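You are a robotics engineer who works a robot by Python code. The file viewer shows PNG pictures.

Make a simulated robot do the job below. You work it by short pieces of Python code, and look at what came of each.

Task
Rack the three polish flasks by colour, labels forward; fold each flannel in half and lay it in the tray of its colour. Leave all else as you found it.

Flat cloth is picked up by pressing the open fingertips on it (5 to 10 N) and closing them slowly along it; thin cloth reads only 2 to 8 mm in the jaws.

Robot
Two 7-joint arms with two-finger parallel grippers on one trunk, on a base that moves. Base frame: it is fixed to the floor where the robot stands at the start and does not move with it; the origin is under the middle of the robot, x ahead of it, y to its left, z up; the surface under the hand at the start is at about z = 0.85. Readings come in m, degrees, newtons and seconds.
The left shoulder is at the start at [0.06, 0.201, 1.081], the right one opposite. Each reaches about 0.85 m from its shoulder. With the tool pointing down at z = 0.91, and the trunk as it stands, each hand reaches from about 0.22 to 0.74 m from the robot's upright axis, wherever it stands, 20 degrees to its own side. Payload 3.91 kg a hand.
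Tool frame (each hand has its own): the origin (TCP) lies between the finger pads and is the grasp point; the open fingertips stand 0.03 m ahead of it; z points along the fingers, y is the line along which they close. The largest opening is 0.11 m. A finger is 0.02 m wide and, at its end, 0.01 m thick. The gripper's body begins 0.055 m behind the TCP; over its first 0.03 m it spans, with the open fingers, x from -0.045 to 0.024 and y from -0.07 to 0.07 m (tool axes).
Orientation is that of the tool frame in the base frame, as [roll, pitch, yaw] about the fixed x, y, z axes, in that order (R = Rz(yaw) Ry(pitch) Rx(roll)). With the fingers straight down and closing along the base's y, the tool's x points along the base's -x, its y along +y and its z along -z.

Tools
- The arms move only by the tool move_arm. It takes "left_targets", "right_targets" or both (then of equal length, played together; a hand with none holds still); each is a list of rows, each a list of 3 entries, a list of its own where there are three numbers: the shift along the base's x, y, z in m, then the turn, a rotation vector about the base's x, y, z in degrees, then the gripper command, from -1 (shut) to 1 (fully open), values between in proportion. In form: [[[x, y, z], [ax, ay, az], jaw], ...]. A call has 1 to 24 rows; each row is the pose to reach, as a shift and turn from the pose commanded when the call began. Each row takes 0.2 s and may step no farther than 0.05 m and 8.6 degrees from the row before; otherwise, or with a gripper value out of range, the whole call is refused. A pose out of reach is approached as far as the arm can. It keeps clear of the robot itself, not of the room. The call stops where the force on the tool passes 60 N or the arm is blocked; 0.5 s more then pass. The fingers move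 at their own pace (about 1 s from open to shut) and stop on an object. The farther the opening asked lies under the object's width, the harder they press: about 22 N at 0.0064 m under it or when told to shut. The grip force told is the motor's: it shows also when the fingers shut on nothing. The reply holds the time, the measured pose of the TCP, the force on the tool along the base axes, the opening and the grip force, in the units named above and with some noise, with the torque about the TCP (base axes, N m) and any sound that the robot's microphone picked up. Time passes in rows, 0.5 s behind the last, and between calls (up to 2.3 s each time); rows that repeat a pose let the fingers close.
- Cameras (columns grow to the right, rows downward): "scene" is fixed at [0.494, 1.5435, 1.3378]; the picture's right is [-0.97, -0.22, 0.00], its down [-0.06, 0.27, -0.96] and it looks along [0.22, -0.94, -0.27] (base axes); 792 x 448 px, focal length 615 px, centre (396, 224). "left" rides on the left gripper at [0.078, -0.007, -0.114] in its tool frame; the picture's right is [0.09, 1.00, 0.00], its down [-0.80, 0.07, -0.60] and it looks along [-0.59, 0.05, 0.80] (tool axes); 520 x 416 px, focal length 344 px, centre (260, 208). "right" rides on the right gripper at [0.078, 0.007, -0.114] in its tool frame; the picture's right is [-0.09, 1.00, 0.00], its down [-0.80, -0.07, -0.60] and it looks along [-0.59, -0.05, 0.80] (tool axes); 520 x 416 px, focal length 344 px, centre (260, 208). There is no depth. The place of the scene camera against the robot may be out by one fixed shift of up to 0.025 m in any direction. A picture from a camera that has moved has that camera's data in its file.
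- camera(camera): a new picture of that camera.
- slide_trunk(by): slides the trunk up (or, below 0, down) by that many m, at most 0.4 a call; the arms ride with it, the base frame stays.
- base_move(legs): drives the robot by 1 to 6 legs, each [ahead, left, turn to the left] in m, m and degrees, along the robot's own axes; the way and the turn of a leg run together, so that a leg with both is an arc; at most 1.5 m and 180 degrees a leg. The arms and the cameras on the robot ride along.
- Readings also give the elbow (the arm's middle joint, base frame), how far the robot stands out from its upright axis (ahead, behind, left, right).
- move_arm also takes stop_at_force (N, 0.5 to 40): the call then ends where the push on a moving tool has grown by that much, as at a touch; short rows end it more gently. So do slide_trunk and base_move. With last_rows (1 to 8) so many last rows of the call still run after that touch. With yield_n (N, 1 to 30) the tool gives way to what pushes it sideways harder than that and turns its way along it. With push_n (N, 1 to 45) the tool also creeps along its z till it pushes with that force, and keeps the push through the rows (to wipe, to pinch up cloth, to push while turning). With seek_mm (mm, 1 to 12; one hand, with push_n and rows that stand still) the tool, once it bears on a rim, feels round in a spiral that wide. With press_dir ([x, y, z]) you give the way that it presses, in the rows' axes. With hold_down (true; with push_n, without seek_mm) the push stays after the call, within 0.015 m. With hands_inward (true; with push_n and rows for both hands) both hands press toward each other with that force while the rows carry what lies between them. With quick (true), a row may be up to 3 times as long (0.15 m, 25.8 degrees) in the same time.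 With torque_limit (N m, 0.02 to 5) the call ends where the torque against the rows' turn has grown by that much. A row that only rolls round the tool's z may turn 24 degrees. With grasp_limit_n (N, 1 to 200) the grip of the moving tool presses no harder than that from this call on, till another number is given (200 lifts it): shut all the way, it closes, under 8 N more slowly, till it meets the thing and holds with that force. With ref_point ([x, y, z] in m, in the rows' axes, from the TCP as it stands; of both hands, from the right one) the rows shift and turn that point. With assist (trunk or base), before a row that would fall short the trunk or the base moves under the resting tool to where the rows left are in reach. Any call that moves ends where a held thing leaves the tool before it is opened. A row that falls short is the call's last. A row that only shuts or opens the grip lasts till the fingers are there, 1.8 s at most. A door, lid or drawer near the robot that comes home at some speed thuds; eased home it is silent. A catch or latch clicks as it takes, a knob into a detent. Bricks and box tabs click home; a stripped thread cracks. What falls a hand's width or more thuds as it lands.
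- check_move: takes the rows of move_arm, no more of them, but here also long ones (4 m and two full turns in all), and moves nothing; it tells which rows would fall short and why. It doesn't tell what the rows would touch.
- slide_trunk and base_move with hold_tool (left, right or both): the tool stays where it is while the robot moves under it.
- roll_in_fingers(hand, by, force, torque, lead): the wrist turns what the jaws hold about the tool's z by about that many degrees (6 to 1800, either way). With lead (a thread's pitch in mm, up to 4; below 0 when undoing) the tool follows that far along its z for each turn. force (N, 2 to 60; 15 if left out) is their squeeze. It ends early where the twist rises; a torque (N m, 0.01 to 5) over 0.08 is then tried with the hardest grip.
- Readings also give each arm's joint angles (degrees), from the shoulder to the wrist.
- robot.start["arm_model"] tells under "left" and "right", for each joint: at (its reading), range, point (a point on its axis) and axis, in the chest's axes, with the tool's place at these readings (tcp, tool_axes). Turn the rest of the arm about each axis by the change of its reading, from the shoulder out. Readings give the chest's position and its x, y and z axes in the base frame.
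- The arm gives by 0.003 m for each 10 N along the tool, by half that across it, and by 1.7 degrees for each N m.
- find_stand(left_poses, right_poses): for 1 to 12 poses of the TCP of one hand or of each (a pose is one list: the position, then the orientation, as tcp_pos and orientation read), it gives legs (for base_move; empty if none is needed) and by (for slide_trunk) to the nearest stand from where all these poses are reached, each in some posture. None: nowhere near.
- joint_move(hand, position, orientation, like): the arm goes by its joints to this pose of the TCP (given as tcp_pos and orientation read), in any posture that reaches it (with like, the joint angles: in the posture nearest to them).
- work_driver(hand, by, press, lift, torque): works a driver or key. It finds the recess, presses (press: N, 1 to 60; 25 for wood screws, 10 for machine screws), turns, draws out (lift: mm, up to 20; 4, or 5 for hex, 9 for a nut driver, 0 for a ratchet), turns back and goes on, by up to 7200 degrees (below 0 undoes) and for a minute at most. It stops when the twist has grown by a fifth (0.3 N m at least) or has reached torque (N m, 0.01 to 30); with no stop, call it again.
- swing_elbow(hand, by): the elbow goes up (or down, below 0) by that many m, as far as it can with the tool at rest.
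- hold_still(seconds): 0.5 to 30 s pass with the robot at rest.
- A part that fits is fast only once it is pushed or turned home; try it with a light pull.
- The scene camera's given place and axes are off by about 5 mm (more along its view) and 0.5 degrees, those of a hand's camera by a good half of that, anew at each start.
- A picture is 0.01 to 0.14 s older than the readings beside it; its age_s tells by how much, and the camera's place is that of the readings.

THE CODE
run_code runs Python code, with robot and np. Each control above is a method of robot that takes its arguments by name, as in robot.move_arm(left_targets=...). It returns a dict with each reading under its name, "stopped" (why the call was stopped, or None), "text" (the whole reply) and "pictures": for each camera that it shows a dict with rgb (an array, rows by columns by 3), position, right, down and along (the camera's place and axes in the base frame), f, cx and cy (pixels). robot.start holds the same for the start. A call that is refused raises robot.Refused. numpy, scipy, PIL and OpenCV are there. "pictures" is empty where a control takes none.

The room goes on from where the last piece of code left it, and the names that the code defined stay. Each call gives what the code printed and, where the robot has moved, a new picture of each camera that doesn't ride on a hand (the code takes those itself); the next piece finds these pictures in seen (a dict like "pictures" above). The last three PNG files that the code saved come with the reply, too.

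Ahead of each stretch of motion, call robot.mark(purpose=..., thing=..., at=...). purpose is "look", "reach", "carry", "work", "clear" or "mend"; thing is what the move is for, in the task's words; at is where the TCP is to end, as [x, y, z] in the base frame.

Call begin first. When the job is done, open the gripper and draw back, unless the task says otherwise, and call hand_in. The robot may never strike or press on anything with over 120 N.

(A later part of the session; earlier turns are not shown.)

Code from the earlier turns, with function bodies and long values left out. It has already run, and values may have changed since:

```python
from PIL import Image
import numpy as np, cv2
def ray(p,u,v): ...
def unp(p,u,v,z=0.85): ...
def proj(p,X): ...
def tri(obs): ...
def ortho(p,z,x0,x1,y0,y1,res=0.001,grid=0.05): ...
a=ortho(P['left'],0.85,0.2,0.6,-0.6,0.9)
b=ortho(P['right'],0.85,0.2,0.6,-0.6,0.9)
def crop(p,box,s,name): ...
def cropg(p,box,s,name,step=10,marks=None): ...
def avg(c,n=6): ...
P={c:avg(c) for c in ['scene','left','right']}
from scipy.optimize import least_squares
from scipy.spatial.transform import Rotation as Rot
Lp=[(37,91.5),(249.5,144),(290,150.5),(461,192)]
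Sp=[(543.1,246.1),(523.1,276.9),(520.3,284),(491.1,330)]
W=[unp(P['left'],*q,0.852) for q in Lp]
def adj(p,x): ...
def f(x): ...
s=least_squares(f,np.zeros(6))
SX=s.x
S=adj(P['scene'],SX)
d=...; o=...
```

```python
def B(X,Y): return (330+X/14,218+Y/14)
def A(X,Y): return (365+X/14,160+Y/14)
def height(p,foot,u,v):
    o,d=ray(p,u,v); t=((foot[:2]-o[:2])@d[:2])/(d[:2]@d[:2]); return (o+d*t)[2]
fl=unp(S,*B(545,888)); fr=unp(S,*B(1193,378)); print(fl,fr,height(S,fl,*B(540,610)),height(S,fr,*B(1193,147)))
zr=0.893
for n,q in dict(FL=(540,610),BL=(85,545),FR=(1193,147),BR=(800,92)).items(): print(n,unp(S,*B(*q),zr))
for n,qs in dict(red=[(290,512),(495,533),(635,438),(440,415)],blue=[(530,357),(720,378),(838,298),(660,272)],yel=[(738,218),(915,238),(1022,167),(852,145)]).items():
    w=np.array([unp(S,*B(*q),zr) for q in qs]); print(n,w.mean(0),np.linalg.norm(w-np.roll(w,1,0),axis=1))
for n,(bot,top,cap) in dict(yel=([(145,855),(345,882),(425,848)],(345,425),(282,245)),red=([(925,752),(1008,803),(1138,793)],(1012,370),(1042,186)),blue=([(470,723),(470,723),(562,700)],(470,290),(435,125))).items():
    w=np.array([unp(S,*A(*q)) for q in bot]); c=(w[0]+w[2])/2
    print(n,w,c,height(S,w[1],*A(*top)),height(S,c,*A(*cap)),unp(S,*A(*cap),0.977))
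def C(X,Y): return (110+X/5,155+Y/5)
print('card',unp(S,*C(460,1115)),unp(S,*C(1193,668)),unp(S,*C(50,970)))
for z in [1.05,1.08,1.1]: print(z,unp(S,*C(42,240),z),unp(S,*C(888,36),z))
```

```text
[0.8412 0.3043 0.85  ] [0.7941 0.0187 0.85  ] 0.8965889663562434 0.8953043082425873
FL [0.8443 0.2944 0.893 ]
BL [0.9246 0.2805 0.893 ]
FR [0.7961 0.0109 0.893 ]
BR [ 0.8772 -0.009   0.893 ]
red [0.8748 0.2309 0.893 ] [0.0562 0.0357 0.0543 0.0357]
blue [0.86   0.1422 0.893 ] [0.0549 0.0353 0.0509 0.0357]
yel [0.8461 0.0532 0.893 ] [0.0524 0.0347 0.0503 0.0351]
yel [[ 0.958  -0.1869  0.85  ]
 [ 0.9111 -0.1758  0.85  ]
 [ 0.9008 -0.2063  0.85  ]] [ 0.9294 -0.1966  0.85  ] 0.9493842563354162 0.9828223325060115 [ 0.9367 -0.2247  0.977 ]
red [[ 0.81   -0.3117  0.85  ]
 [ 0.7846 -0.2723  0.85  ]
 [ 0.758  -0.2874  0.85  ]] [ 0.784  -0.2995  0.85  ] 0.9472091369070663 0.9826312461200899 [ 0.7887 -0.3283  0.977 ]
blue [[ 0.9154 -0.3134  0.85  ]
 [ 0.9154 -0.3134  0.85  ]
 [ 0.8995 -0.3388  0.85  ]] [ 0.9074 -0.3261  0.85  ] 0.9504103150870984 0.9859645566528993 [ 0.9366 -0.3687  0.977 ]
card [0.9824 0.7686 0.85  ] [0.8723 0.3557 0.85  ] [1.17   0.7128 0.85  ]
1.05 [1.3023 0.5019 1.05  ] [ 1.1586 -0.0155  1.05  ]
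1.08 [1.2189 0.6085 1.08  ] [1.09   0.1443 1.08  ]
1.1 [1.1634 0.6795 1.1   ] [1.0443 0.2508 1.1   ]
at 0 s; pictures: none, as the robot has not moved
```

```python
TY=np.radians(-9.3)
RT=Rot.from_euler('z',TY).as_matrix()
def T2B(v): return RT@np.asarray(v,float)
def B2T(v): return RT.T@np.asarray(v,float)
R0=np.diag([-1.,1,-1])
def Rtool(yaw,tilt=0,roll=0):
    # yaw in base frame (deg), tilt forward about closing axis, roll about forward axis
    return Rot.from_euler('z',yaw,degrees=True).as_matrix()@Rot.from_euler('x',roll,degrees=True).as_matrix()@Rot.from_euler('y',-tilt,degrees=True).as_matrix()@R0
def eul(R): return Rot.from_matrix(R).as_euler('xyz',degrees=True)
def Rof(e): return Rot.from_euler('xyz',e,degrees=True).as_matrix()
AM=robot.start['arm_model']
def fk(hand,q):
    m=AM[hand]; R=np.eye(3); t=np.zeros(3); pts=[]
    for i in range(7):
        a=np.array(m['axis'][i]);a/=np.linalg.norm(a); p=np.array(m['point'][i])
        pts.append(R@p+t)
        Ri=Rot.from_rotvec(a*np.radians(q[i]-m['at'][i])).as_matrix()
        t=R@(p-Ri@p)+t; R=R@Ri
    return R@np.array(m['tcp'])+t, R@np.array(m['tool_axes']).T, np.array(pts)
def ik(hand,pos,R,stand,q0=None,zc=1.0804):
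    Rb=Rot.from_euler('z',stand[2],degrees=True).as_matrix(); o=np.array([stand[0],stand[1],zc])
    p=Rb.T@(np.asarray(pos)-o); Rr=Rb.T@R
    q0=np.array(AM[hand]['at'] if q0 is None else q0,float); rg=np.array(AM[hand]['range'])
    def f(q):
        a,b,_=fk(hand,q)
        return np.r_[(a-p)*1000,Rot.from_matrix(b@Rr.T).as_rotvec()*300,(q-q0)*0.003,(q[2])*0.01]
    s=least_squares(f,np.clip(q0,rg[:,0]+1,rg[:,1]-1),bounds=(rg[:,0],rg[:,1]))
    pts=fk(hand,s.x)[2]@Rb.T+o
    return s.x,float(np.linalg.norm(s.fun[:6])),pts
FL=dict(red=(np.array([0.784,-0.2995]),32),blue=(np.array([0.927,-0.340]),58),yellow=(np.array([0.929,-0.197]),75))
PK=dict(red=np.array([0.875,0.231]),blue=np.array([0.860,0.142]),yellow=np.array([0.846,0.053]))
np.set_printoptions(precision=3,suppress=True,linewidth=160)
for (xa,ya,ph,th) in [(0.168,0.01,35,40),(0.168,0.01,35,35),(0.16,0.01,42,38)]:
    b=T2B([xa,ya,0]); st=(b[0],b[1],ph-9.3); print('stand',st,th)
    for n in FL:
        for lab,xy,yaw,z in [('pick',*FL[n],0.938),('lift',*FL[n],1.03),('over',PK[n],-9.3,1.0),('in',PK[n],-9.3,0.94)]:
            q,e,pts=ik('right',[*xy,z],Rtool(yaw,th),st); print(n,lab,q.round(0),round(e,1),pts[3])
cropg(P['scene'],(545,30,655,190),7,'a.png',10)
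print(robot.camera(camera='right').keys())
```

```text
stand (np.float64(0.16740779856737725), np.float64(-0.0172808847812966), 25.7) 40
red pick [  55.   24.    5.  101.   49.   27. -104.] 0.0 [ 0.471 -0.332  1.33 ]
red lift [ 49.  14.   1.  98.  36.  37. -85.] 0.0 [ 0.427 -0.304  1.369]
red over [-21.  72.  -3.  38. -56.  61.  73.] 0.0 [0.548 0.019 1.22 ]
red in [-19.  76.  -3.  40. -59.  56.  79.] 0.0 [0.556 0.025 1.196]
blue pick [ 52.  55.   5.  37.  24.  70. -93.] 0.0 [ 0.579 -0.345  1.187]
blue lift [ 50.  50.   4.  32.  23.  79. -86.] 0.0 [ 0.57  -0.335  1.22 ]
blue over [-16.  55.  -3.  66. -64.  51.  83.] 0.0 [ 0.545 -0.051  1.288]
blue in [-14.  61.  -3.  68. -69.  47.  90.] 0.0 [ 0.559 -0.039  1.262]
yellow pick [ 40.  56.   5.  42.  21.  70. -96.] 0.0 [ 0.602 -0.291  1.197]
yellow lift [ 37.  50.   5.  37.  20.  79. -90.] 0.0 [ 0.589 -0.283  1.232]
yellow over [-10.  44.  -2.  84. -71.  44.  88.] 0.0 [ 0.534 -0.116  1.325]
yellow in [ -7.  50.  -2.  85. -80.  41.  99.] 0.0 [ 0.556 -0.103  1.298]
stand (np.float64(0.16740779856737725), np.float64(-0.0172808847812966), 25.7) 35
red pick [ 54.  24.   6.  99.  34.  27. -89.] 0.0 [ 0.472 -0.328  1.332]
red lift [ 47.  14.   1.  96.  25.  38. -74.] 0.0 [ 0.43  -0.302  1.368]
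red over [-20.  73.  -2.  32. -49.  65.  67.] 0.0 [0.552 0.02  1.21 ]
red in [-18.  77.  -2.  35. -52.  60.  72.] 0.0 [0.559 0.024 1.189]
blue pick [ 50.  55.   5.  36.  19.  70. -89.] 0.0 [ 0.582 -0.337  1.19 ]
blue lift [ 48.  50.   4.  29.  18.  81. -83.] 0.0 [ 0.574 -0.328  1.219]
blue over [-15.  56.  -3.  62. -55.  53.  75.] 0.0 [ 0.548 -0.053  1.284]
blue in [-14.  61.  -3.  64. -60.  48.  82.] 0.0 [ 0.562 -0.042  1.26 ]
yellow pick [ 38.  55.   5.  42.  16.  70. -93.] 0.0 [ 0.603 -0.283  1.202]
yellow lift [ 35.  50.   4.  36.  15.  80. -87.] 0.0 [ 0.591 -0.275  1.234]
yellow over [ -9.  44.  -3.  81. -61.  45.  79.] 0.0 [ 0.536 -0.117  1.323]
yellow in [ -7.  49.  -3.  82. -69.  40.  88.] 0.0 [ 0.556 -0.104  1.298]
stand (np.float64(0.15951295283612277), np.float64(-0.01598805421246971), 32.7) 38
red pick [  64.   22.    3.  100.   49.   31. -104.] 0.0 [ 0.482 -0.305  1.335]
red lift [ 58.  12.  -1.  97.  36.  41. -87.] 0.0 [ 0.439 -0.276  1.372]
red over [-13.  64.  -3.  46. -56.  60.  75.] 0.0 [0.558 0.02  1.243]
red in [-12.  69.  -3.  48. -59.  55.  80.] 0.0 [0.567 0.027 1.218]
blue pick [ 61.  53.   5.  37.  25.  72. -94.] 0.0 [ 0.586 -0.328  1.19 ]
blue lift [ 59.  48.   4.  31.  24.  81. -87.] 0.0 [ 0.577 -0.319  1.221]
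blue over [ -9.  50.  -3.  71. -63.  50.  83.] 0.0 [ 0.552 -0.049  1.3  ]
blue in [ -7.  55.  -3.  72. -69.  46.  90.] 0.0 [ 0.568 -0.036  1.275]
yellow pick [ 48.  52.   5.  44.  21.  70. -98.] 0.0 [ 0.607 -0.275  1.207]
yellow lift [ 46.  46.   4.  39.  21.  80. -91.] 0.0 [ 0.593 -0.267  1.241]
yellow over [ -2.  38.  -3.  87. -70.  43.  86.] 0.0 [ 0.538 -0.112  1.333]
yellow in [  1.  44.  -3.  89. -79.  39.  97.] 0.0 [ 0.562 -0.098  1.308]
dict_keys(['stopped', 'text', 'taken', 'pictures'])
at 0 s; pictures: a.png
```

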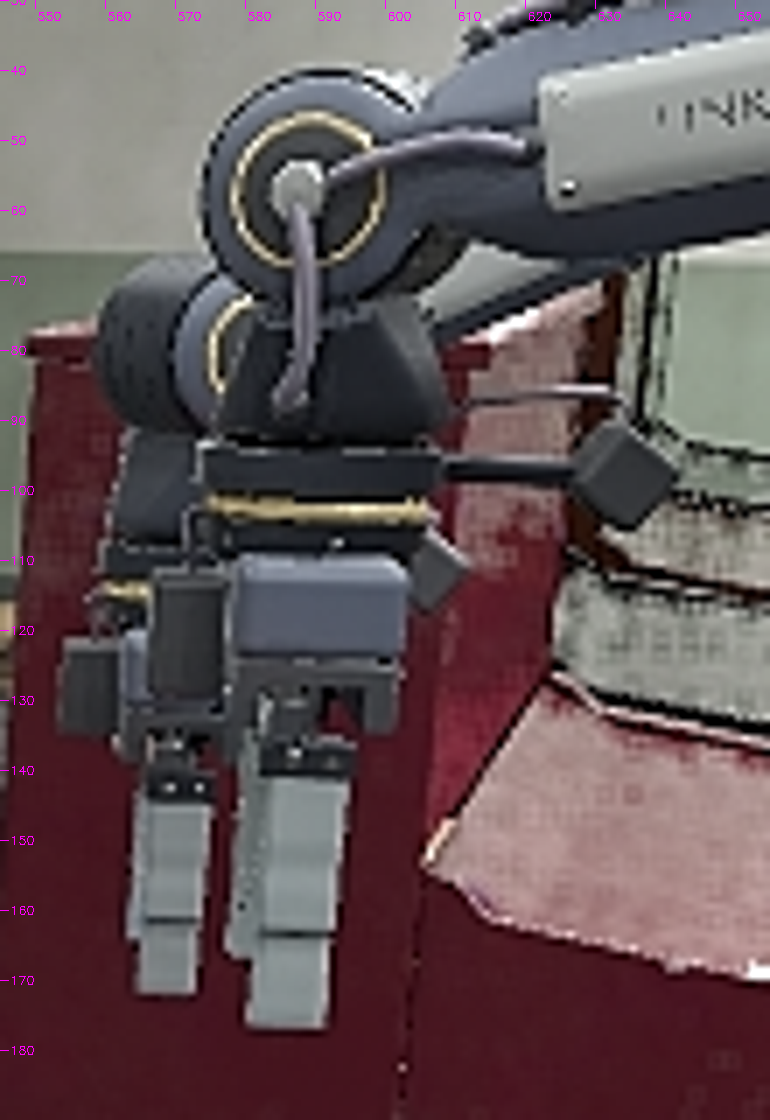

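```python
ST=dict(robot.start)
def upd(r):
    global ST
    ST={**ST,**{k:v for k,v in r.items() if k!='pictures'}}
    return r
def leg_to(x,y,h,cur=None):
    cx,cy,ch=ST['robot x, y, heading'] if cur is None else cur
    d=Rot.from_euler('z',-ch,degrees=True).as_matrix()[:2,:2]@np.array([x-cx,y-cy]); a=np.radians(h-ch)
    if abs(a)>1e-4:
        V=np.array([[np.sin(a)/a,-(1-np.cos(a))/a],[(1-np.cos(a))/a,np.sin(a)/a]]); d=np.linalg.solve(V,d)
    return [float(d[0]),float(d[1]),float(h-ch)]
b=T2B([0.160,0.01,0]); leg=leg_to(b[0],b[1],30.0,(0,0,0)); print(leg)
robot.mark(purpose='reach',thing='red polish flask',at=[0.784,-0.2995,0.94])
r=upd(robot.base_move(legs=[leg])); print(r['text'])
P1={c:avg(c,3) for c in ['left','right']}
Image.fromarray(np.hstack([P1['left']['rgb'],P1['right']['rgb']])).resize((1560,624),Image.LANCZOS).save('a.png')
```

```text
[0.15166624710245946, -0.05738149964985982, 30.0]
time_s: 6.1
left_tcp_pos: [0.404, 0.3409, 1.1316]
left_orientation: [180.0, -0.1, -153.4]
left_contact_force: [-0.5, -0.5, -0.3]
left_moment: [0.0, -0.01, -0.03]
left_finger_gap: 0.1102
left_gripper_force: 0.0
left_joint angles: [-15.0, 8.2, -0.6, 99.2, -19.7, 78.5, 19.3]
left_elbow: [0.1003, 0.3017, 1.4003]
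right_tcp_pos: [0.5853, 0.0138, 1.0705]
right_orientation: [179.9, -0.1, -153.4]
right_contact_force: [0.6, -0.3, 0.6]
right_moment: [0.03, 0.0, 0.0]
right_finger_gap: 0.1099
right_gripper_force: 0.1
right_joint angles: [-10.7, 15.8, 5.7, 103.6, -22.4, 68.3, 26.1]
right_elbow: [0.4075, -0.2166, 1.3895]
trunk travel left (down, up): [-0.525, 0.065]
robot x, y, heading: [0.1417, -0.0194, 26.6]
stands out: [0.462, 0.287, 0.374, 0.366]
chest position: [0.1419, -0.0177, 1.0808]
chest axes: [[0.8942, 0.4477, -0.0015], [-0.4477, 0.8942, -0.0001], [0.0013, 0.0007, 1.0]]
stops so far: 1
stopped in leg 1: the robot was blocked (the scanner: something stands in the base's way); the commanded pose is now the measured one
at 6 s; pictures: scene, a.png
```

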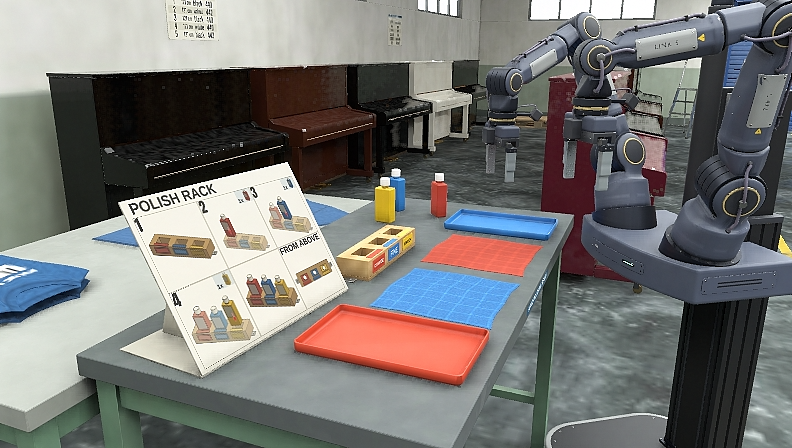

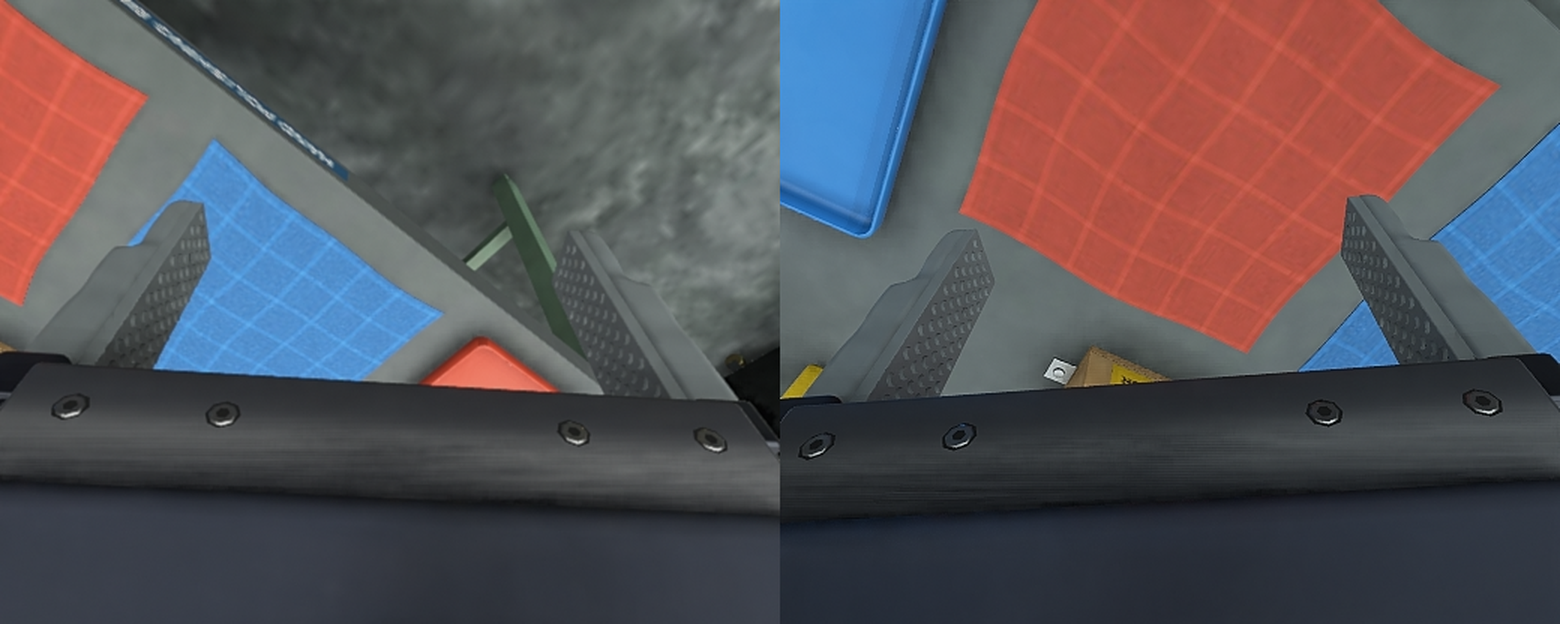

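```python
def stand(): 
    c=ST['chest position']; ax=np.array(ST['chest axes']); return (c[0],c[1],np.degrees(np.arctan2(ax[0,1],ax[0,0])))
print(stand())
for th in [35,42,48]:
  for n in FL:
    for lab,xy,yaw,z in [('pick',*FL[n],0.938),('lift',*FL[n],0.98),('over',PK[n],-9.3,1.0),('in',PK[n],-9.3,0.94)]:
        q,e,pts=ik('right',[*xy,z],Rtool(yaw,th),stand()); print(th,n,lab,q.round(0),round(e,1),pts[3])
# cloth corners from the new views
print(unp(P1['right'],(961-780)/1.5,212/1.5,0.852),unp(P1['right'],(1246-780)/1.5,352/1.5,0.852),unp(P1['right'],(1499-780)/1.5,86/1.5,0.852))
print(unp(P1['left'],147/1.5,97/1.5,0.852),unp(P1['left'],215/1.5,139/1.5,0.852),unp(P1['left'],443/1.5,314/1.5,0.852),unp(P1['left'],22/1.5,305/1.5,0.852))
print('tab',unp(P1['right'],(1059-780)/1.5,372/1.5,0.852))
```

```text
(0.1419, -0.0177, np.float64(26.595798875667235))
35 red pick [ 54.  27.   6.  94.  30.  28. -84.] 0.0 [ 0.462 -0.327  1.322]
35 red lift [ 51.  22.   3.  93.  27.  33. -78.] 0.0 [ 0.445 -0.314  1.342]
35 red over [-17.  79.  -2.  19. -47.  69.  60.] 0.0 [0.537 0.031 1.178]
35 red in [-15.  81.  -2.  24. -49.  62.  65.] 0.0 [0.543 0.031 1.16 ]
35 blue pick [ 50.  63.   4.  20.  18.  78. -86.] 0.0 [ 0.578 -0.326  1.149]
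35 blue lift [ 49.  60.   4.  17.  18.  82. -83.] 0.0 [ 0.576 -0.322  1.162]
35 blue over [-13.  58.  -3.  56. -54.  54.  71.] 0.0 [ 0.535 -0.047  1.27 ]
35 blue in [-11.  63.  -3.  58. -58.  49.  77.] 0.0 [ 0.548 -0.039  1.246]
35 yellow pick [ 38.  62.   5.  28.  15.  76. -91.] 0.0 [ 0.596 -0.27   1.168]
35 yellow lift [ 37.  59.   4.  26.  15.  81. -88.] 0.0 [ 0.592 -0.267  1.184]
35 yellow over [ -7.  46.  -3.  75. -59.  46.  74.] 0.0 [ 0.523 -0.112  1.312]
35 yellow in [ -5.  51.  -3.  77. -66.  40.  83.] 0.0 [ 0.542 -0.1    1.288]
42 red pick [  56.   27.    5.   97.   51.   28. -105.] 0.0 [ 0.46  -0.333  1.32 ]
42 red lift [ 53.  22.   3.  96.  45.  32. -96.] 0.0 [ 0.442 -0.32   1.341]
42 red over [-18.  75.  -3.  31. -56.  62.  70.] 0.0 [0.532 0.025 1.2  ]
42 red in [-17.  79.  -3.  33. -59.  57.  76.] 0.0 [0.539 0.03  1.176]
42 blue pick [ 52.  62.   5.  23.  26.  76. -90.] 0.0 [ 0.572 -0.336  1.147]
42 blue lift [ 51.  60.   5.  21.  25.  80. -87.] 0.0 [ 0.569 -0.333  1.164]
42 blue over [-14.  57.  -3.  62. -65.  51.  82.] 0.0 [ 0.53  -0.046  1.276]
42 blue in [-12.  62.  -3.  63. -70.  47.  89.] 0.0 [ 0.544 -0.036  1.25 ]
42 yellow pick [ 40.  62.   5.  29.  22.  76. -95.] 0.0 [ 0.594 -0.281  1.162]
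42 yellow lift [ 39.  59.   5.  28.  22.  80. -92.] 0.0 [ 0.589 -0.278  1.18 ]
42 yellow over [ -8.  45.  -3.  80. -73.  43.  88.] 0.0 [ 0.52  -0.111  1.315]
42 yellow in [ -5.  51.  -2.  81. -82.  40.  98.] 0.0 [ 0.541 -0.099  1.288]
48 red pick [  51.   28.   -4.   98. -109.  -34.   57.] 0.0 [ 0.47  -0.323  1.32 ]
48 red lift [  55.   22.    2.   98.   60.   34. -112.] 0.0 [ 0.442 -0.323  1.338]
48 red over [-19.  73.  -3.  37. -65.  58.  79.] 0.0 [0.528 0.025 1.209]
48 red in [-18.  78.  -3.  39. -69.  54.  85.] 0.0 [0.535 0.031 1.182]
48 blue pick [ 54.  63.   5.  24.  32.  76. -94.] 0.0 [ 0.568 -0.344  1.142]
48 blue lift [ 53.  60.   5.  23.  32.  79. -91.] 0.0 [ 0.565 -0.342  1.162]
48 blue over [-15.  57.  -3.  66. -75.  50.  92.] 0.0 [ 0.528 -0.044  1.278]
48 blue in [-13.  63.  -3.  67. -82.  47. 100.] 0.0 [ 0.542 -0.033  1.249]
48 yellow pick [ 42.  63.   6.  29.  29.  77. -98.] 0.0 [ 0.593 -0.289  1.154]
48 yellow lift [ 41.  60.   5.  28.  28.  80. -95.] 0.0 [ 0.588 -0.287  1.174]
48 yellow over [ -8.  46.  -2.  84. -86.  44. 100.] 0.0 [ 0.52  -0.11   1.315]
48 yellow in [ -5.  52.  -1.  85. -95.  43. 110.] 0.0 [ 0.543 -0.098  1.285]
[ 0.713 -0.093  0.852] [0.756 0.151 0.852] [0.509 0.199 0.852]
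[0.512 0.2   0.852] [0.515 0.253 0.852] [0.559 0.496 0.852] [0.759 0.153 0.852]
tab [0.837 0.009 0.852]
at 6 s; pictures: none, as the robot has not moved
```

```python
from scipy.spatial.transform import Slerp, RotationSpline
from scipy.interpolate import PchipInterpolator, CubicSpline
def jaw(g): return float(np.clip(g/0.055-1,-1,1))
JAW=dict(left=1.0,right=1.0)
def cur(h): return np.array(ST[h+'_tcp_pos']),Rof(ST[h+'_orientation'])
def sample(p0,Ra,j0,wps,N=400):
    ps=[np.array(p0,float)]+[np.array(w[0],float) for w in wps]; Rs=[Ra]+[w[1] for w in wps]; js=[j0]+[w[2] for w in wps]
    d=[max(np.linalg.norm(ps[i+1]-ps[i]),np.degrees(Rot.from_matrix(Rs[i+1]@Rs[i].T).magnitude())*0.0058,1e-3) for i in range(len(wps))]
    t=np.r_[0,np.cumsum(d)]; tt=np.linspace(0,t[-1],N)
    pp=PchipInterpolator(t,np.array(ps))(tt) if len(ps)>2 else np.array([np.interp(tt,t,np.array(ps)[:,k]) for k in range(3)]).T
    rv=np.array([Rot.from_matrix(R@Ra.T).as_rotvec() for R in Rs])
    rr=PchipInterpolator(t,rv)(tt) if len(ps)>2 else np.array([np.interp(tt,t,rv[:,k]) for k in range(3)]).T
    return pp,rr,np.interp(tt,t,js)
def plan(h,wps,step=0.04,n=None,ease=True):
    p0,Ra=cur(h); pp,rr,jj=sample(p0,Ra,JAW[h],wps)
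    ds=np.maximum(np.linalg.norm(np.diff(pp,axis=0),axis=1),np.degrees(np.linalg.norm(np.diff(rr,axis=0),axis=1))*0.0058)+1e-9
    s=np.r_[0,np.cumsum(ds)]
    if n is None: n=int(np.ceil(s[-1]/step))+(2 if ease and s[-1]>step else 0)
    n=max(n,1); w=np.ones(n)
    if ease and n>=5: w[0]=0.45;w[-1]=0.3;w[-2]=0.7;w[1]=0.85
    u=np.cumsum(w)/w.sum()*s[-1]
    return [[[float(np.interp(x,s,pp[:,k])-p0[k]) for k in range(3)],[float(np.degrees(np.interp(x,s,rr[:,k]))) for k in range(3)],float(np.interp(x,s,jj))] for x in u]
def show(r,hs=('right',)):
    for h in hs: print(h,r[h+'_tcp_pos'],r[h+'_orientation'],'F',r[h+'_contact_force'],'M',r[h+'_moment'],'gap',r[h+'_finger_gap'],r[h+'_gripper_force'],'q',r[h+'_joint angles'])
    ex=[l for l in r['text'].split('\n') if not l.startswith(('left_','right_','trunk travel','stands out','chest axes','robot x'))]
    print(' | '.join(ex),'STOP:',r['stopped'])
def go(h,rows,**kw):
    r=upd(robot.move_arm(**{h+'_targets':rows},**kw)); JAW[h]=rows[-1][2]; show(r,(h,)); return r
def chk(h,rows):
    print(robot.check_move(**{h+'_targets':rows})['text'])
TH=38
Rg=Rtool(32,TH); pg=np.array([0.784,-0.2995,0.938]); pre=pg-Rg[:,2]*0.10
rows=plan('right',[(pre,Rg,jaw(0.09))]); print(len(rows),pre); chk('right',rows)
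robot.mark(purpose='reach',thing='red polish flask',at=pg.tolist())
r=go('right',rows)
V={}
V['red_pre']=avg('right',5)
cropg(V['red_pre'],(0,0,520,300),3,'a.png',20)
```

```text
12 [ 0.732 -0.332  1.017]
every row is in reach
right [0.7315, -0.3309, 1.0181] [179.8, 38.1, -148.3] F [0.4, -0.2, 0.3] M [-0.01, -0.02, -0.03] gap 0.0899 0.1 q [41.1, 12.3, -17.5, 100.1, 42.9, 42.0, -95.3]
time_s: 9.6 | right joints allow a turn about the tool's z of: [280.0, -80.0] | chest position: [0.1414, -0.0185, 1.0807] | stops so far: 1 STOP: None
at 10 s; pictures: scene, a.png
```

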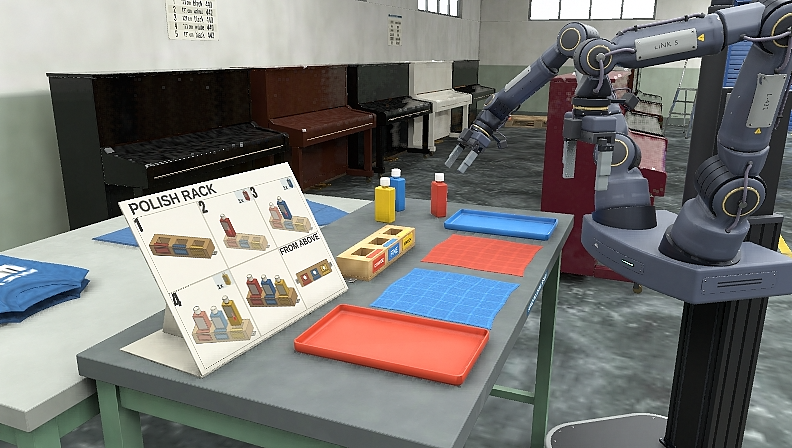

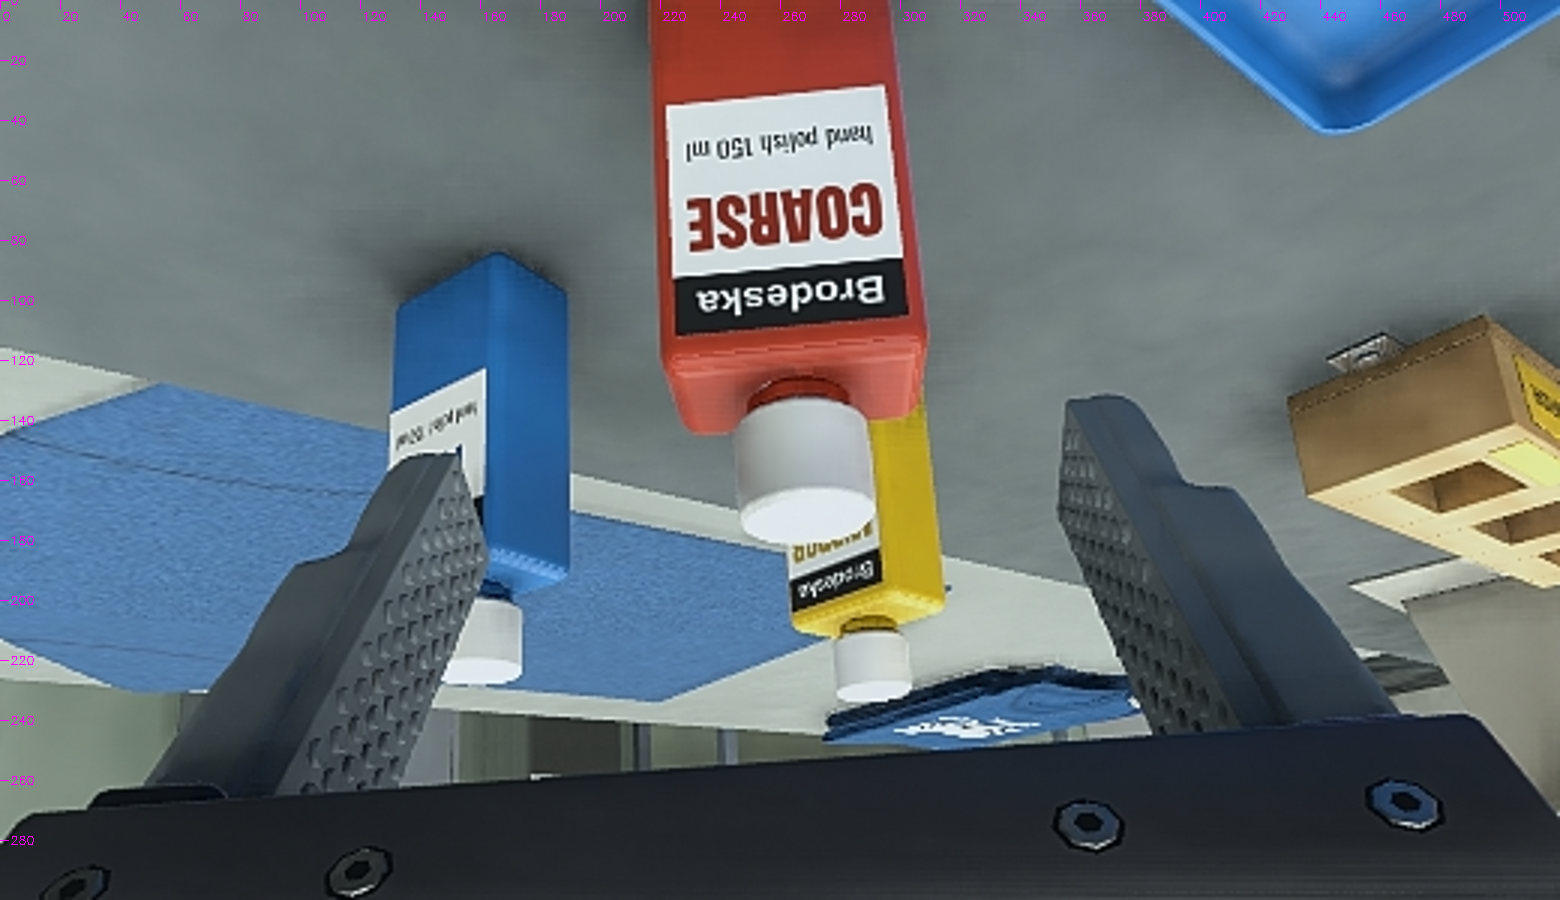

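```python
p=V['red_pre']
np.set_printoptions(precision=4)
print('red cap',tri([(p,808/3,515/3),(S,*A(1042,186))]))
print('yel cap',tri([(p,873/3,688/3),(S,*A(282,245))]))
print('blue cap',tri([(p,482/3,668/3),(S,*A(435,127))]))
print('blue foot',[unp(p,u/3,v/3) for u,v in [(396,308),(497,248),(569,292)]])
print('rack',[unp(p,u/3,v/3) for u,v in [(1486,315),(1288,398)]], unp(p,1366/3,352/3,0.852))
cropg(p,(200,0,330,250),5,'a.png',10)
cropg(p,(110,70,210,240),7,'b.png',10)
cropg(p,(410,90,520,210),9,'c.png',10)
```

```text
red cap (array([ 0.7833, -0.2957,  0.983 ]), [0.00044562527621750753, 0.00044562527621735986])
yel cap (array([ 0.9271, -0.188 ,  0.9833]), [0.0013123825840008752, 0.0013123825840010092])
blue cap (array([ 0.9273, -0.3295,  0.9835]), [0.0005924480477900693, 0.0005924480477897233])
blue foot [array([ 0.9516, -0.3566,  0.85  ]), array([ 0.9047, -0.3326,  0.85  ]), array([ 0.9192, -0.3047,  0.85  ])]
rack [array([0.7961, 0.0259, 0.85  ]), array([0.8741, 0.0123, 0.85  ])] [0.8315 0.0034 0.852 ]
at 10 s; pictures: a.png, b.png, c.png
```

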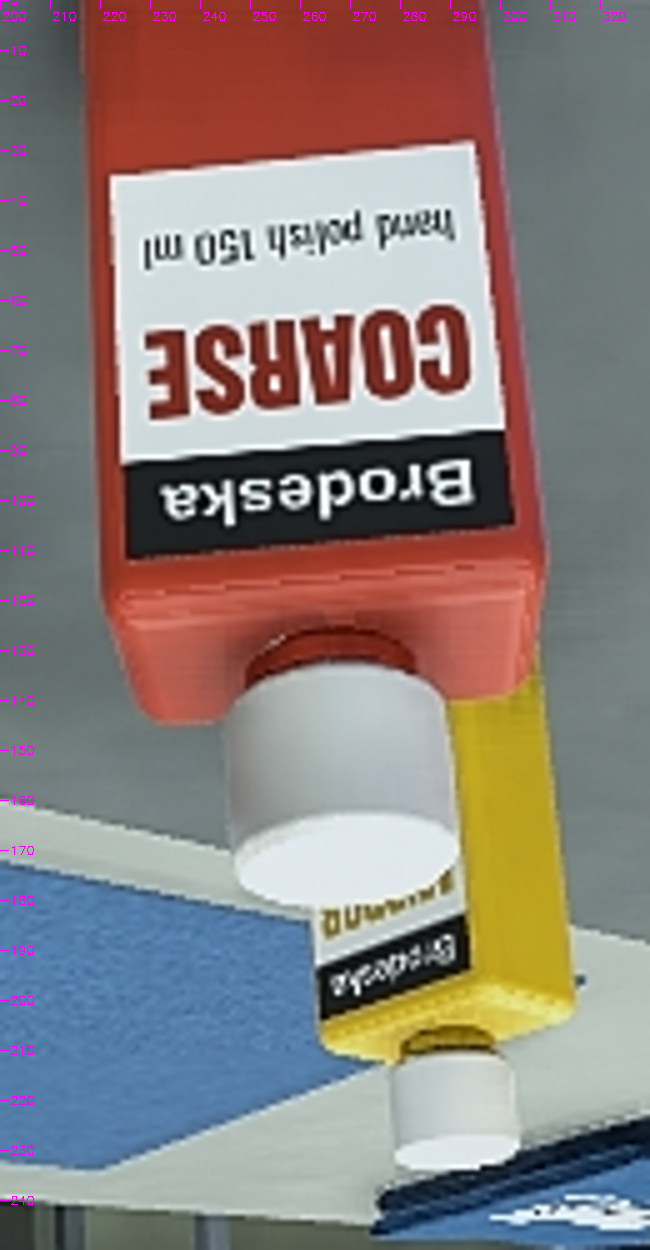

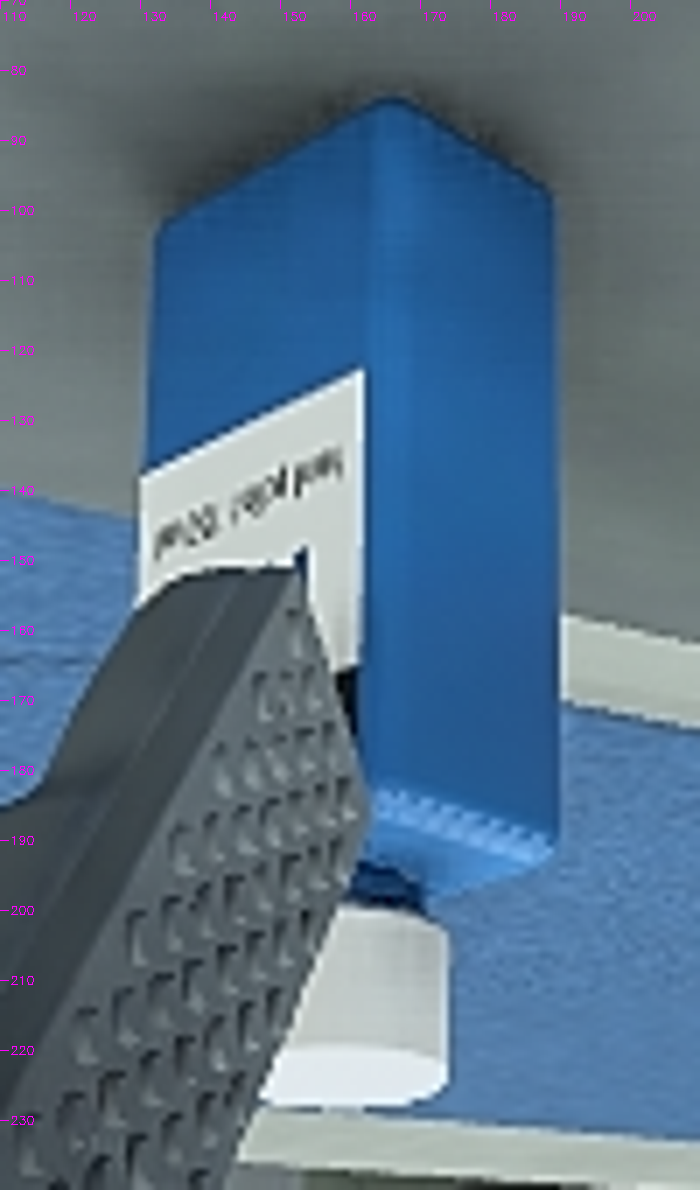

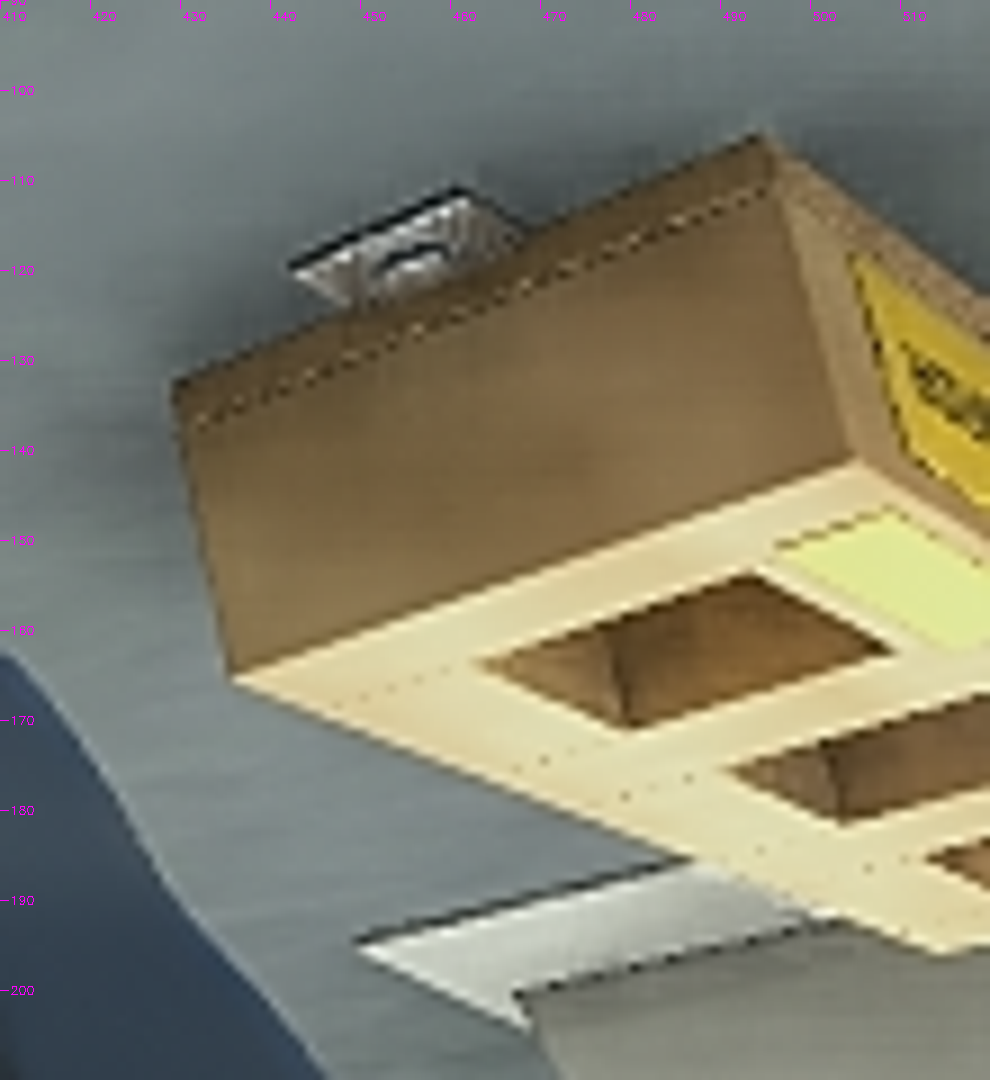

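```python
def camtool(p,h='right'):
    t,R=cur(h); q=dict(p); q['position']=R.T@(p['position']-t)
    for k in ['right','down','along']: q[k]=R.T@p[k]
    return q
ct=camtool(p); print({k:ct[k] for k in ['position','right','down','along']})
g=0.0899/2
tips=np.array([[0.01,-g,0.03],[-0.01,-g,0.03],[0.01,g,0.03],[-0.01,g,0.03]])
print(proj(ct,tips)*3)
def flask_pts(x,y,yaw,pts):
    return np.array([x,y,0])+np.asarray(pts)@Rot.from_euler('z',yaw,degrees=True).as_matrix().T
lab_obs=np.array([(110,177),(474,141),(515,524),(127,559)])/5+[200,0]
def f(v):
    x,y,yaw,w,z0,z1,d=v
    L=flask_pts(x,y,yaw,[[-d,-w,z0],[-d,w,z0],[-d,w,z1],[-d,-w,z1]])
    r=(proj(p,L)-lab_obs).ravel()/0.3
    c=[x,y,0.983]
    return np.r_[r,(proj(p,c)-[200+347/5,860/5])/0.5,(proj(S,c)-A(1042,186))/0.5,(d-0.0162)/0.001]
s=least_squares(f,[0.783,-0.296,32,0.02,0.9,0.94,0.016]); print(s.x,s.fun)
x,y,yaw=s.x[:3]
box=lambda z,w=0.025,d=0.016:[[-d,-w,z],[-d,w,z],[d,w,z],[d,-w,z]]
cropg(p,(100,0,400,250),5,'a.png',10,marks=[proj(p,flask_pts(x,y,yaw,box(0.95))),proj(p,flask_pts(x,y,yaw,box(0.88)))]+list(proj(ct,tips))+[proj(p,flask_pts(0.9275,-0.33,61,box(z))) for z in (0.85,0.95)]+[proj(p,flask_pts(0.9271,-0.188,76,box(z))) for z in (0.95,)]);
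```

```text
{'position': array([ 0.0791,  0.0069, -0.1149]), 'right': array([-0.0887,  0.9961,  0.0029]), 'down': array([-0.8018, -0.0696, -0.5935]), 'along': array([-0.591 , -0.055 ,  0.8048])}
[[ 489.6865  450.5832]
 [ 520.2608  558.5808]
 [1074.8971  403.5011]
 [1064.9918  518.0216]]
[ 0.783  -0.2963 31.9772  0.0229  0.8947  0.9493  0.0163] [ 1.9869  0.3162  1.0222 -0.4796 -0.546   0.0644 -1.3621  0.0333 -1.5642  0.2556  0.3316  0.1912  0.1443]
at 10 s; pictures: a.png
```

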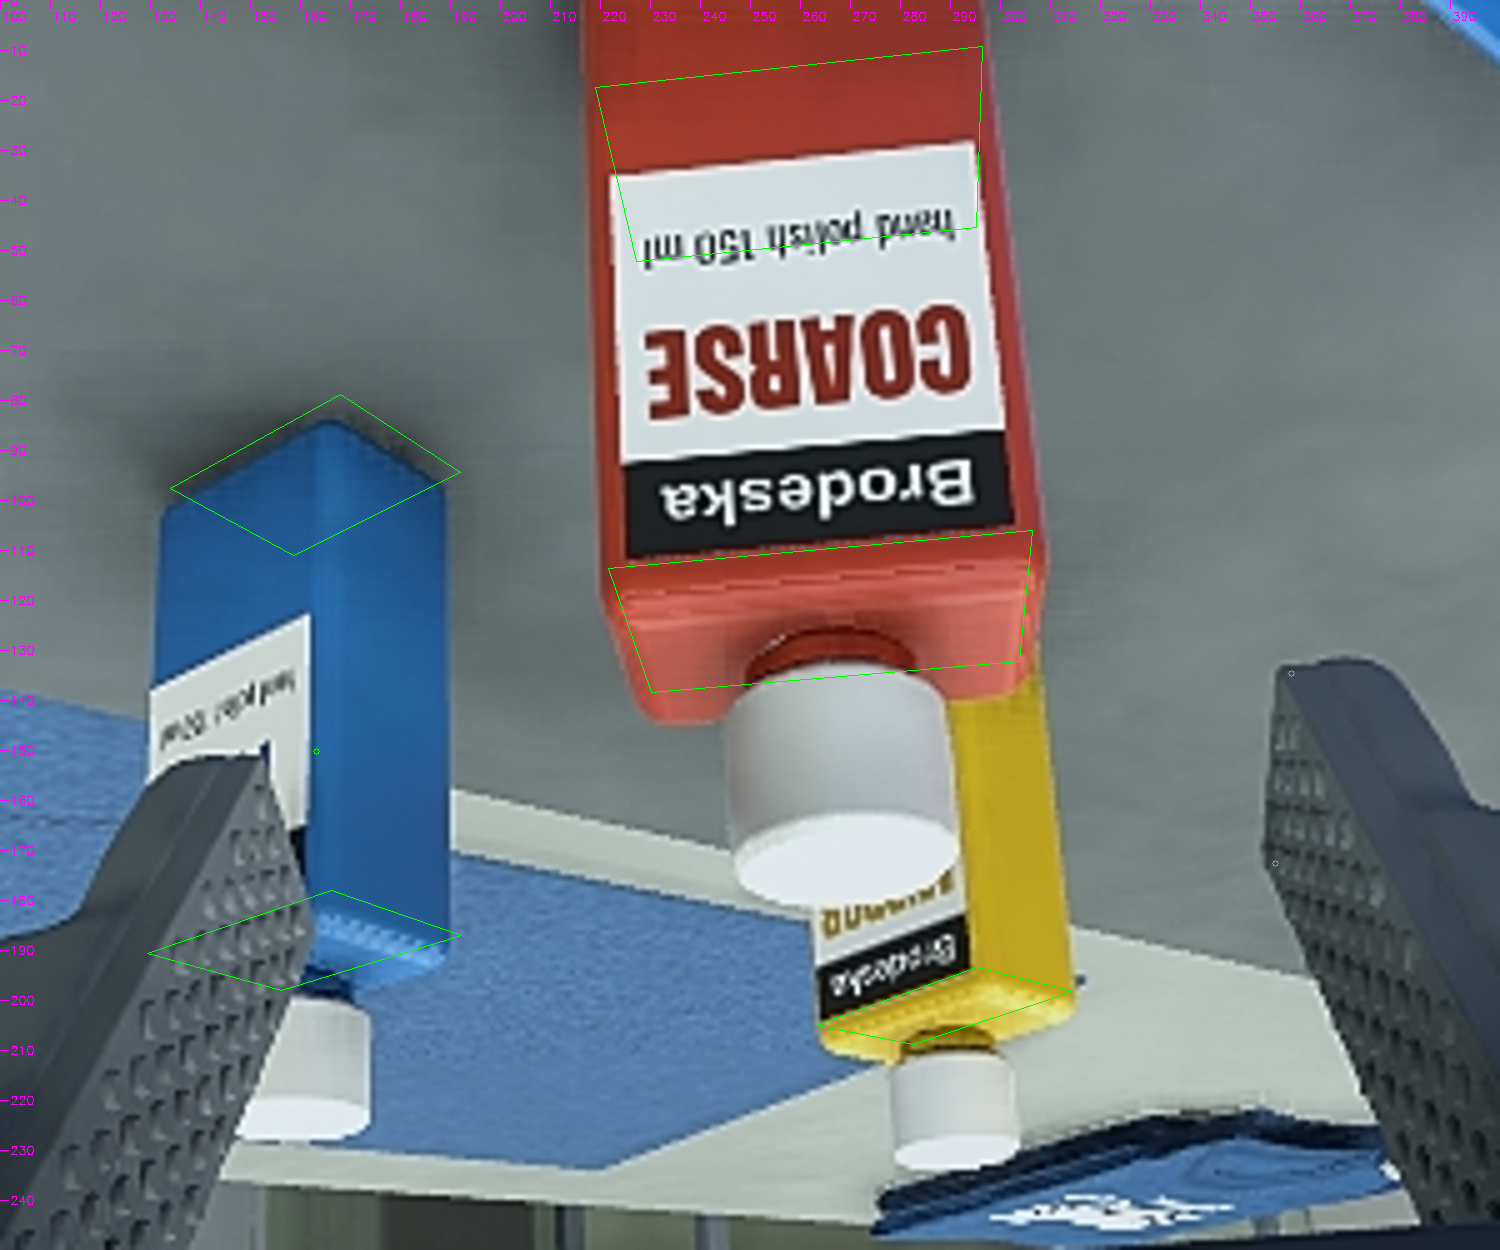

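```python
V['red_pre']['tool']=cur('right')
pg=np.array([0.7828,-0.2935,0.938]); Rg=Rtool(32,TH)
rows=plan('right',[(pg,Rg,jaw(0.07))],step=0.025)
rows+= [[rows[-1][0],rows[-1][1],jaw(0.07)],[rows[-1][0],rows[-1][1],-1]]
robot.mark(purpose='reach',thing='red polish flask',at=pg.tolist())
r=go('right',rows)
def snap(name,h='right',n=5):
    p=avg(h,n); p['tool']=cur(h); p['hand']=h; V[name]=p; return p
p=snap('red_grip')
cropg(p,(0,0,520,300),3,'a.png',20);
```

```text
right [0.7823, -0.2935, 0.9367] [-180.0, 37.8, -148.0] F [0.7, -0.2, 0.3] M [-0.09, -0.02, -0.02] gap 0.0541 22.1 q [41.5, 26.3, -11.5, 96.7, 52.5, 31.3, -102.3]
time_s: 12.3 | right joints allow a turn about the tool's z of: [280.0, -160.0] | chest position: [0.1417, -0.0186, 1.0807] | stops so far: 1 STOP: None
at 12 s; pictures: scene, a.png
```

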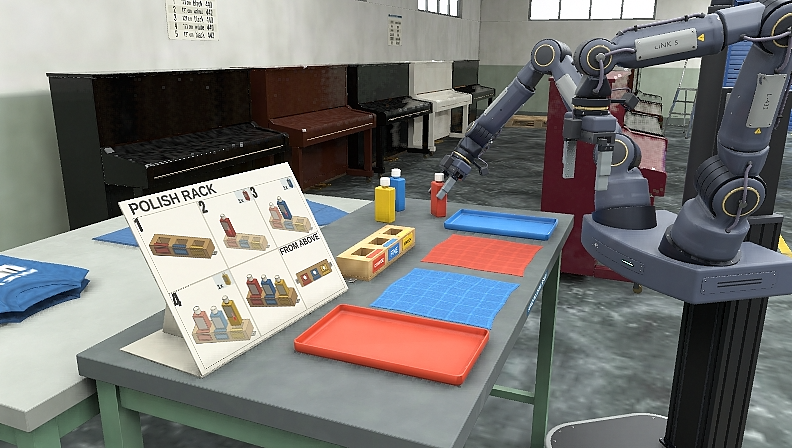

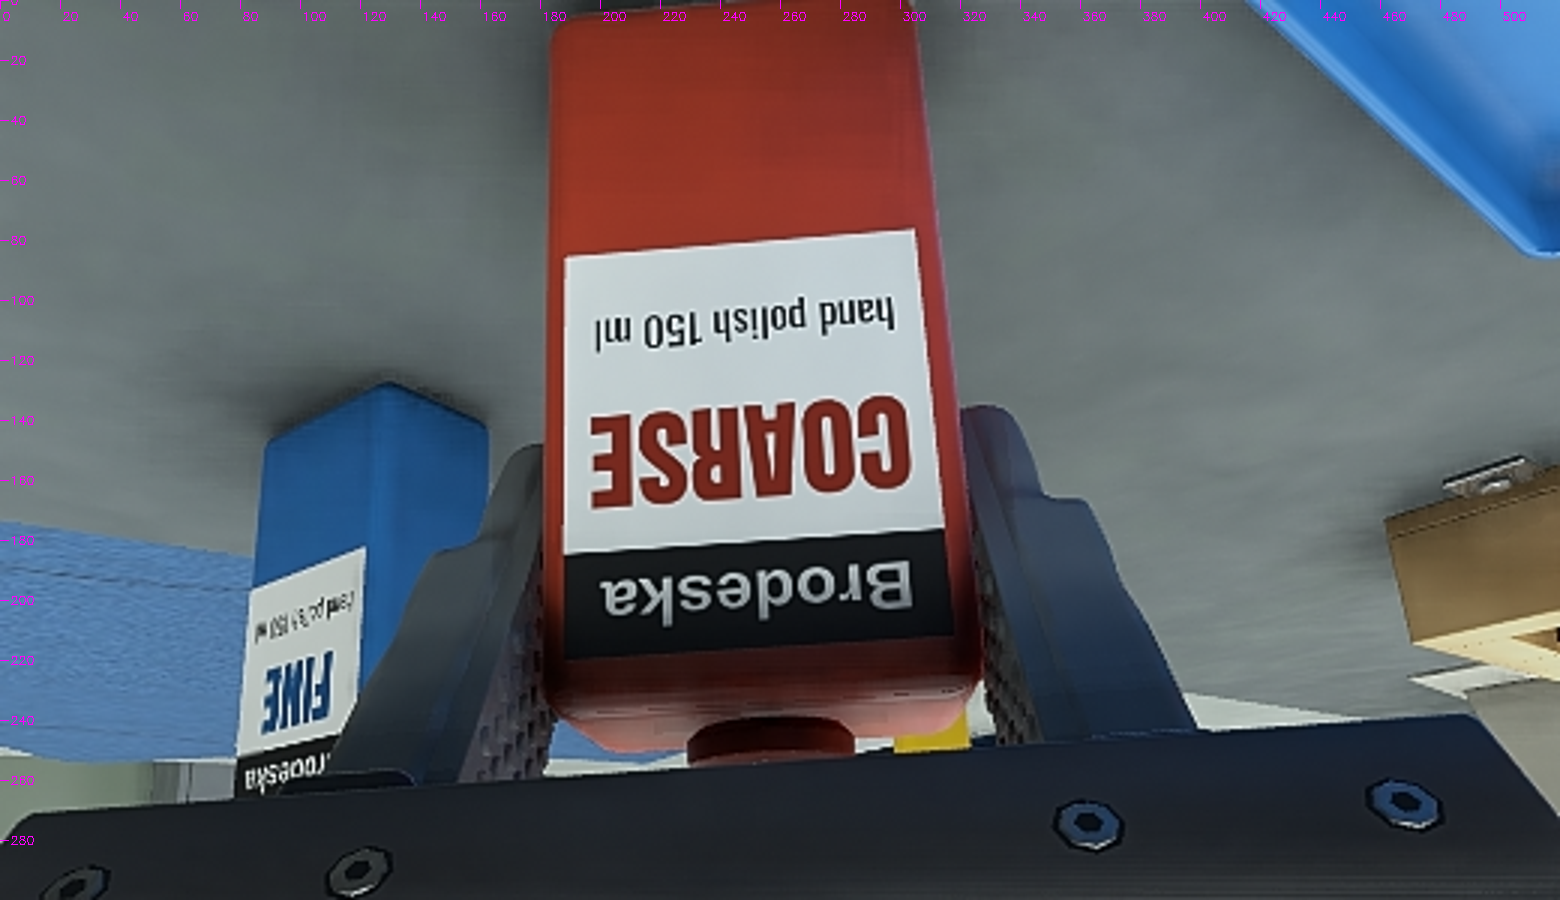

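```python
p0,_=cur('right')
Rr=Rtool(-9.3,TH)
w1=p0+[-0.004,0.004,0.04]
w2=T2B([0.775,0.03,1.01]); w3=T2B([0.765,0.28,1.005])
rows=plan('right',[(w1,Rtool(31,TH),-1),(w2,Rtool(10,TH),-1),(w3,Rr,-1)],step=0.035); print(len(rows)); chk('right',rows)
robot.mark(purpose='carry',thing='red polish flask',at=[0.875,0.234,0.943])
r=go('right',rows)
p=snap('red_rack')
cropg(p,(0,0,520,300),3,'a.png',20);
```

```text
17
every row is in reach
right [0.8004, 0.1517, 1.0054] [-179.5, 38.1, 171.4] F [0.9, -0.3, -1.1] M [-0.03, -0.02, 0.01] gap 0.0541 22.0 q [-50.8, 77.3, -78.4, 72.2, 36.4, 42.1, 29.5]
time_s: 16.9 | right joints allow a turn about the tool's z of: [150.0, -250.0] | chest position: [0.1428, -0.0152, 1.0806] | stops so far: 1 STOP: None
at 17 s; pictures: scene, a.png
```

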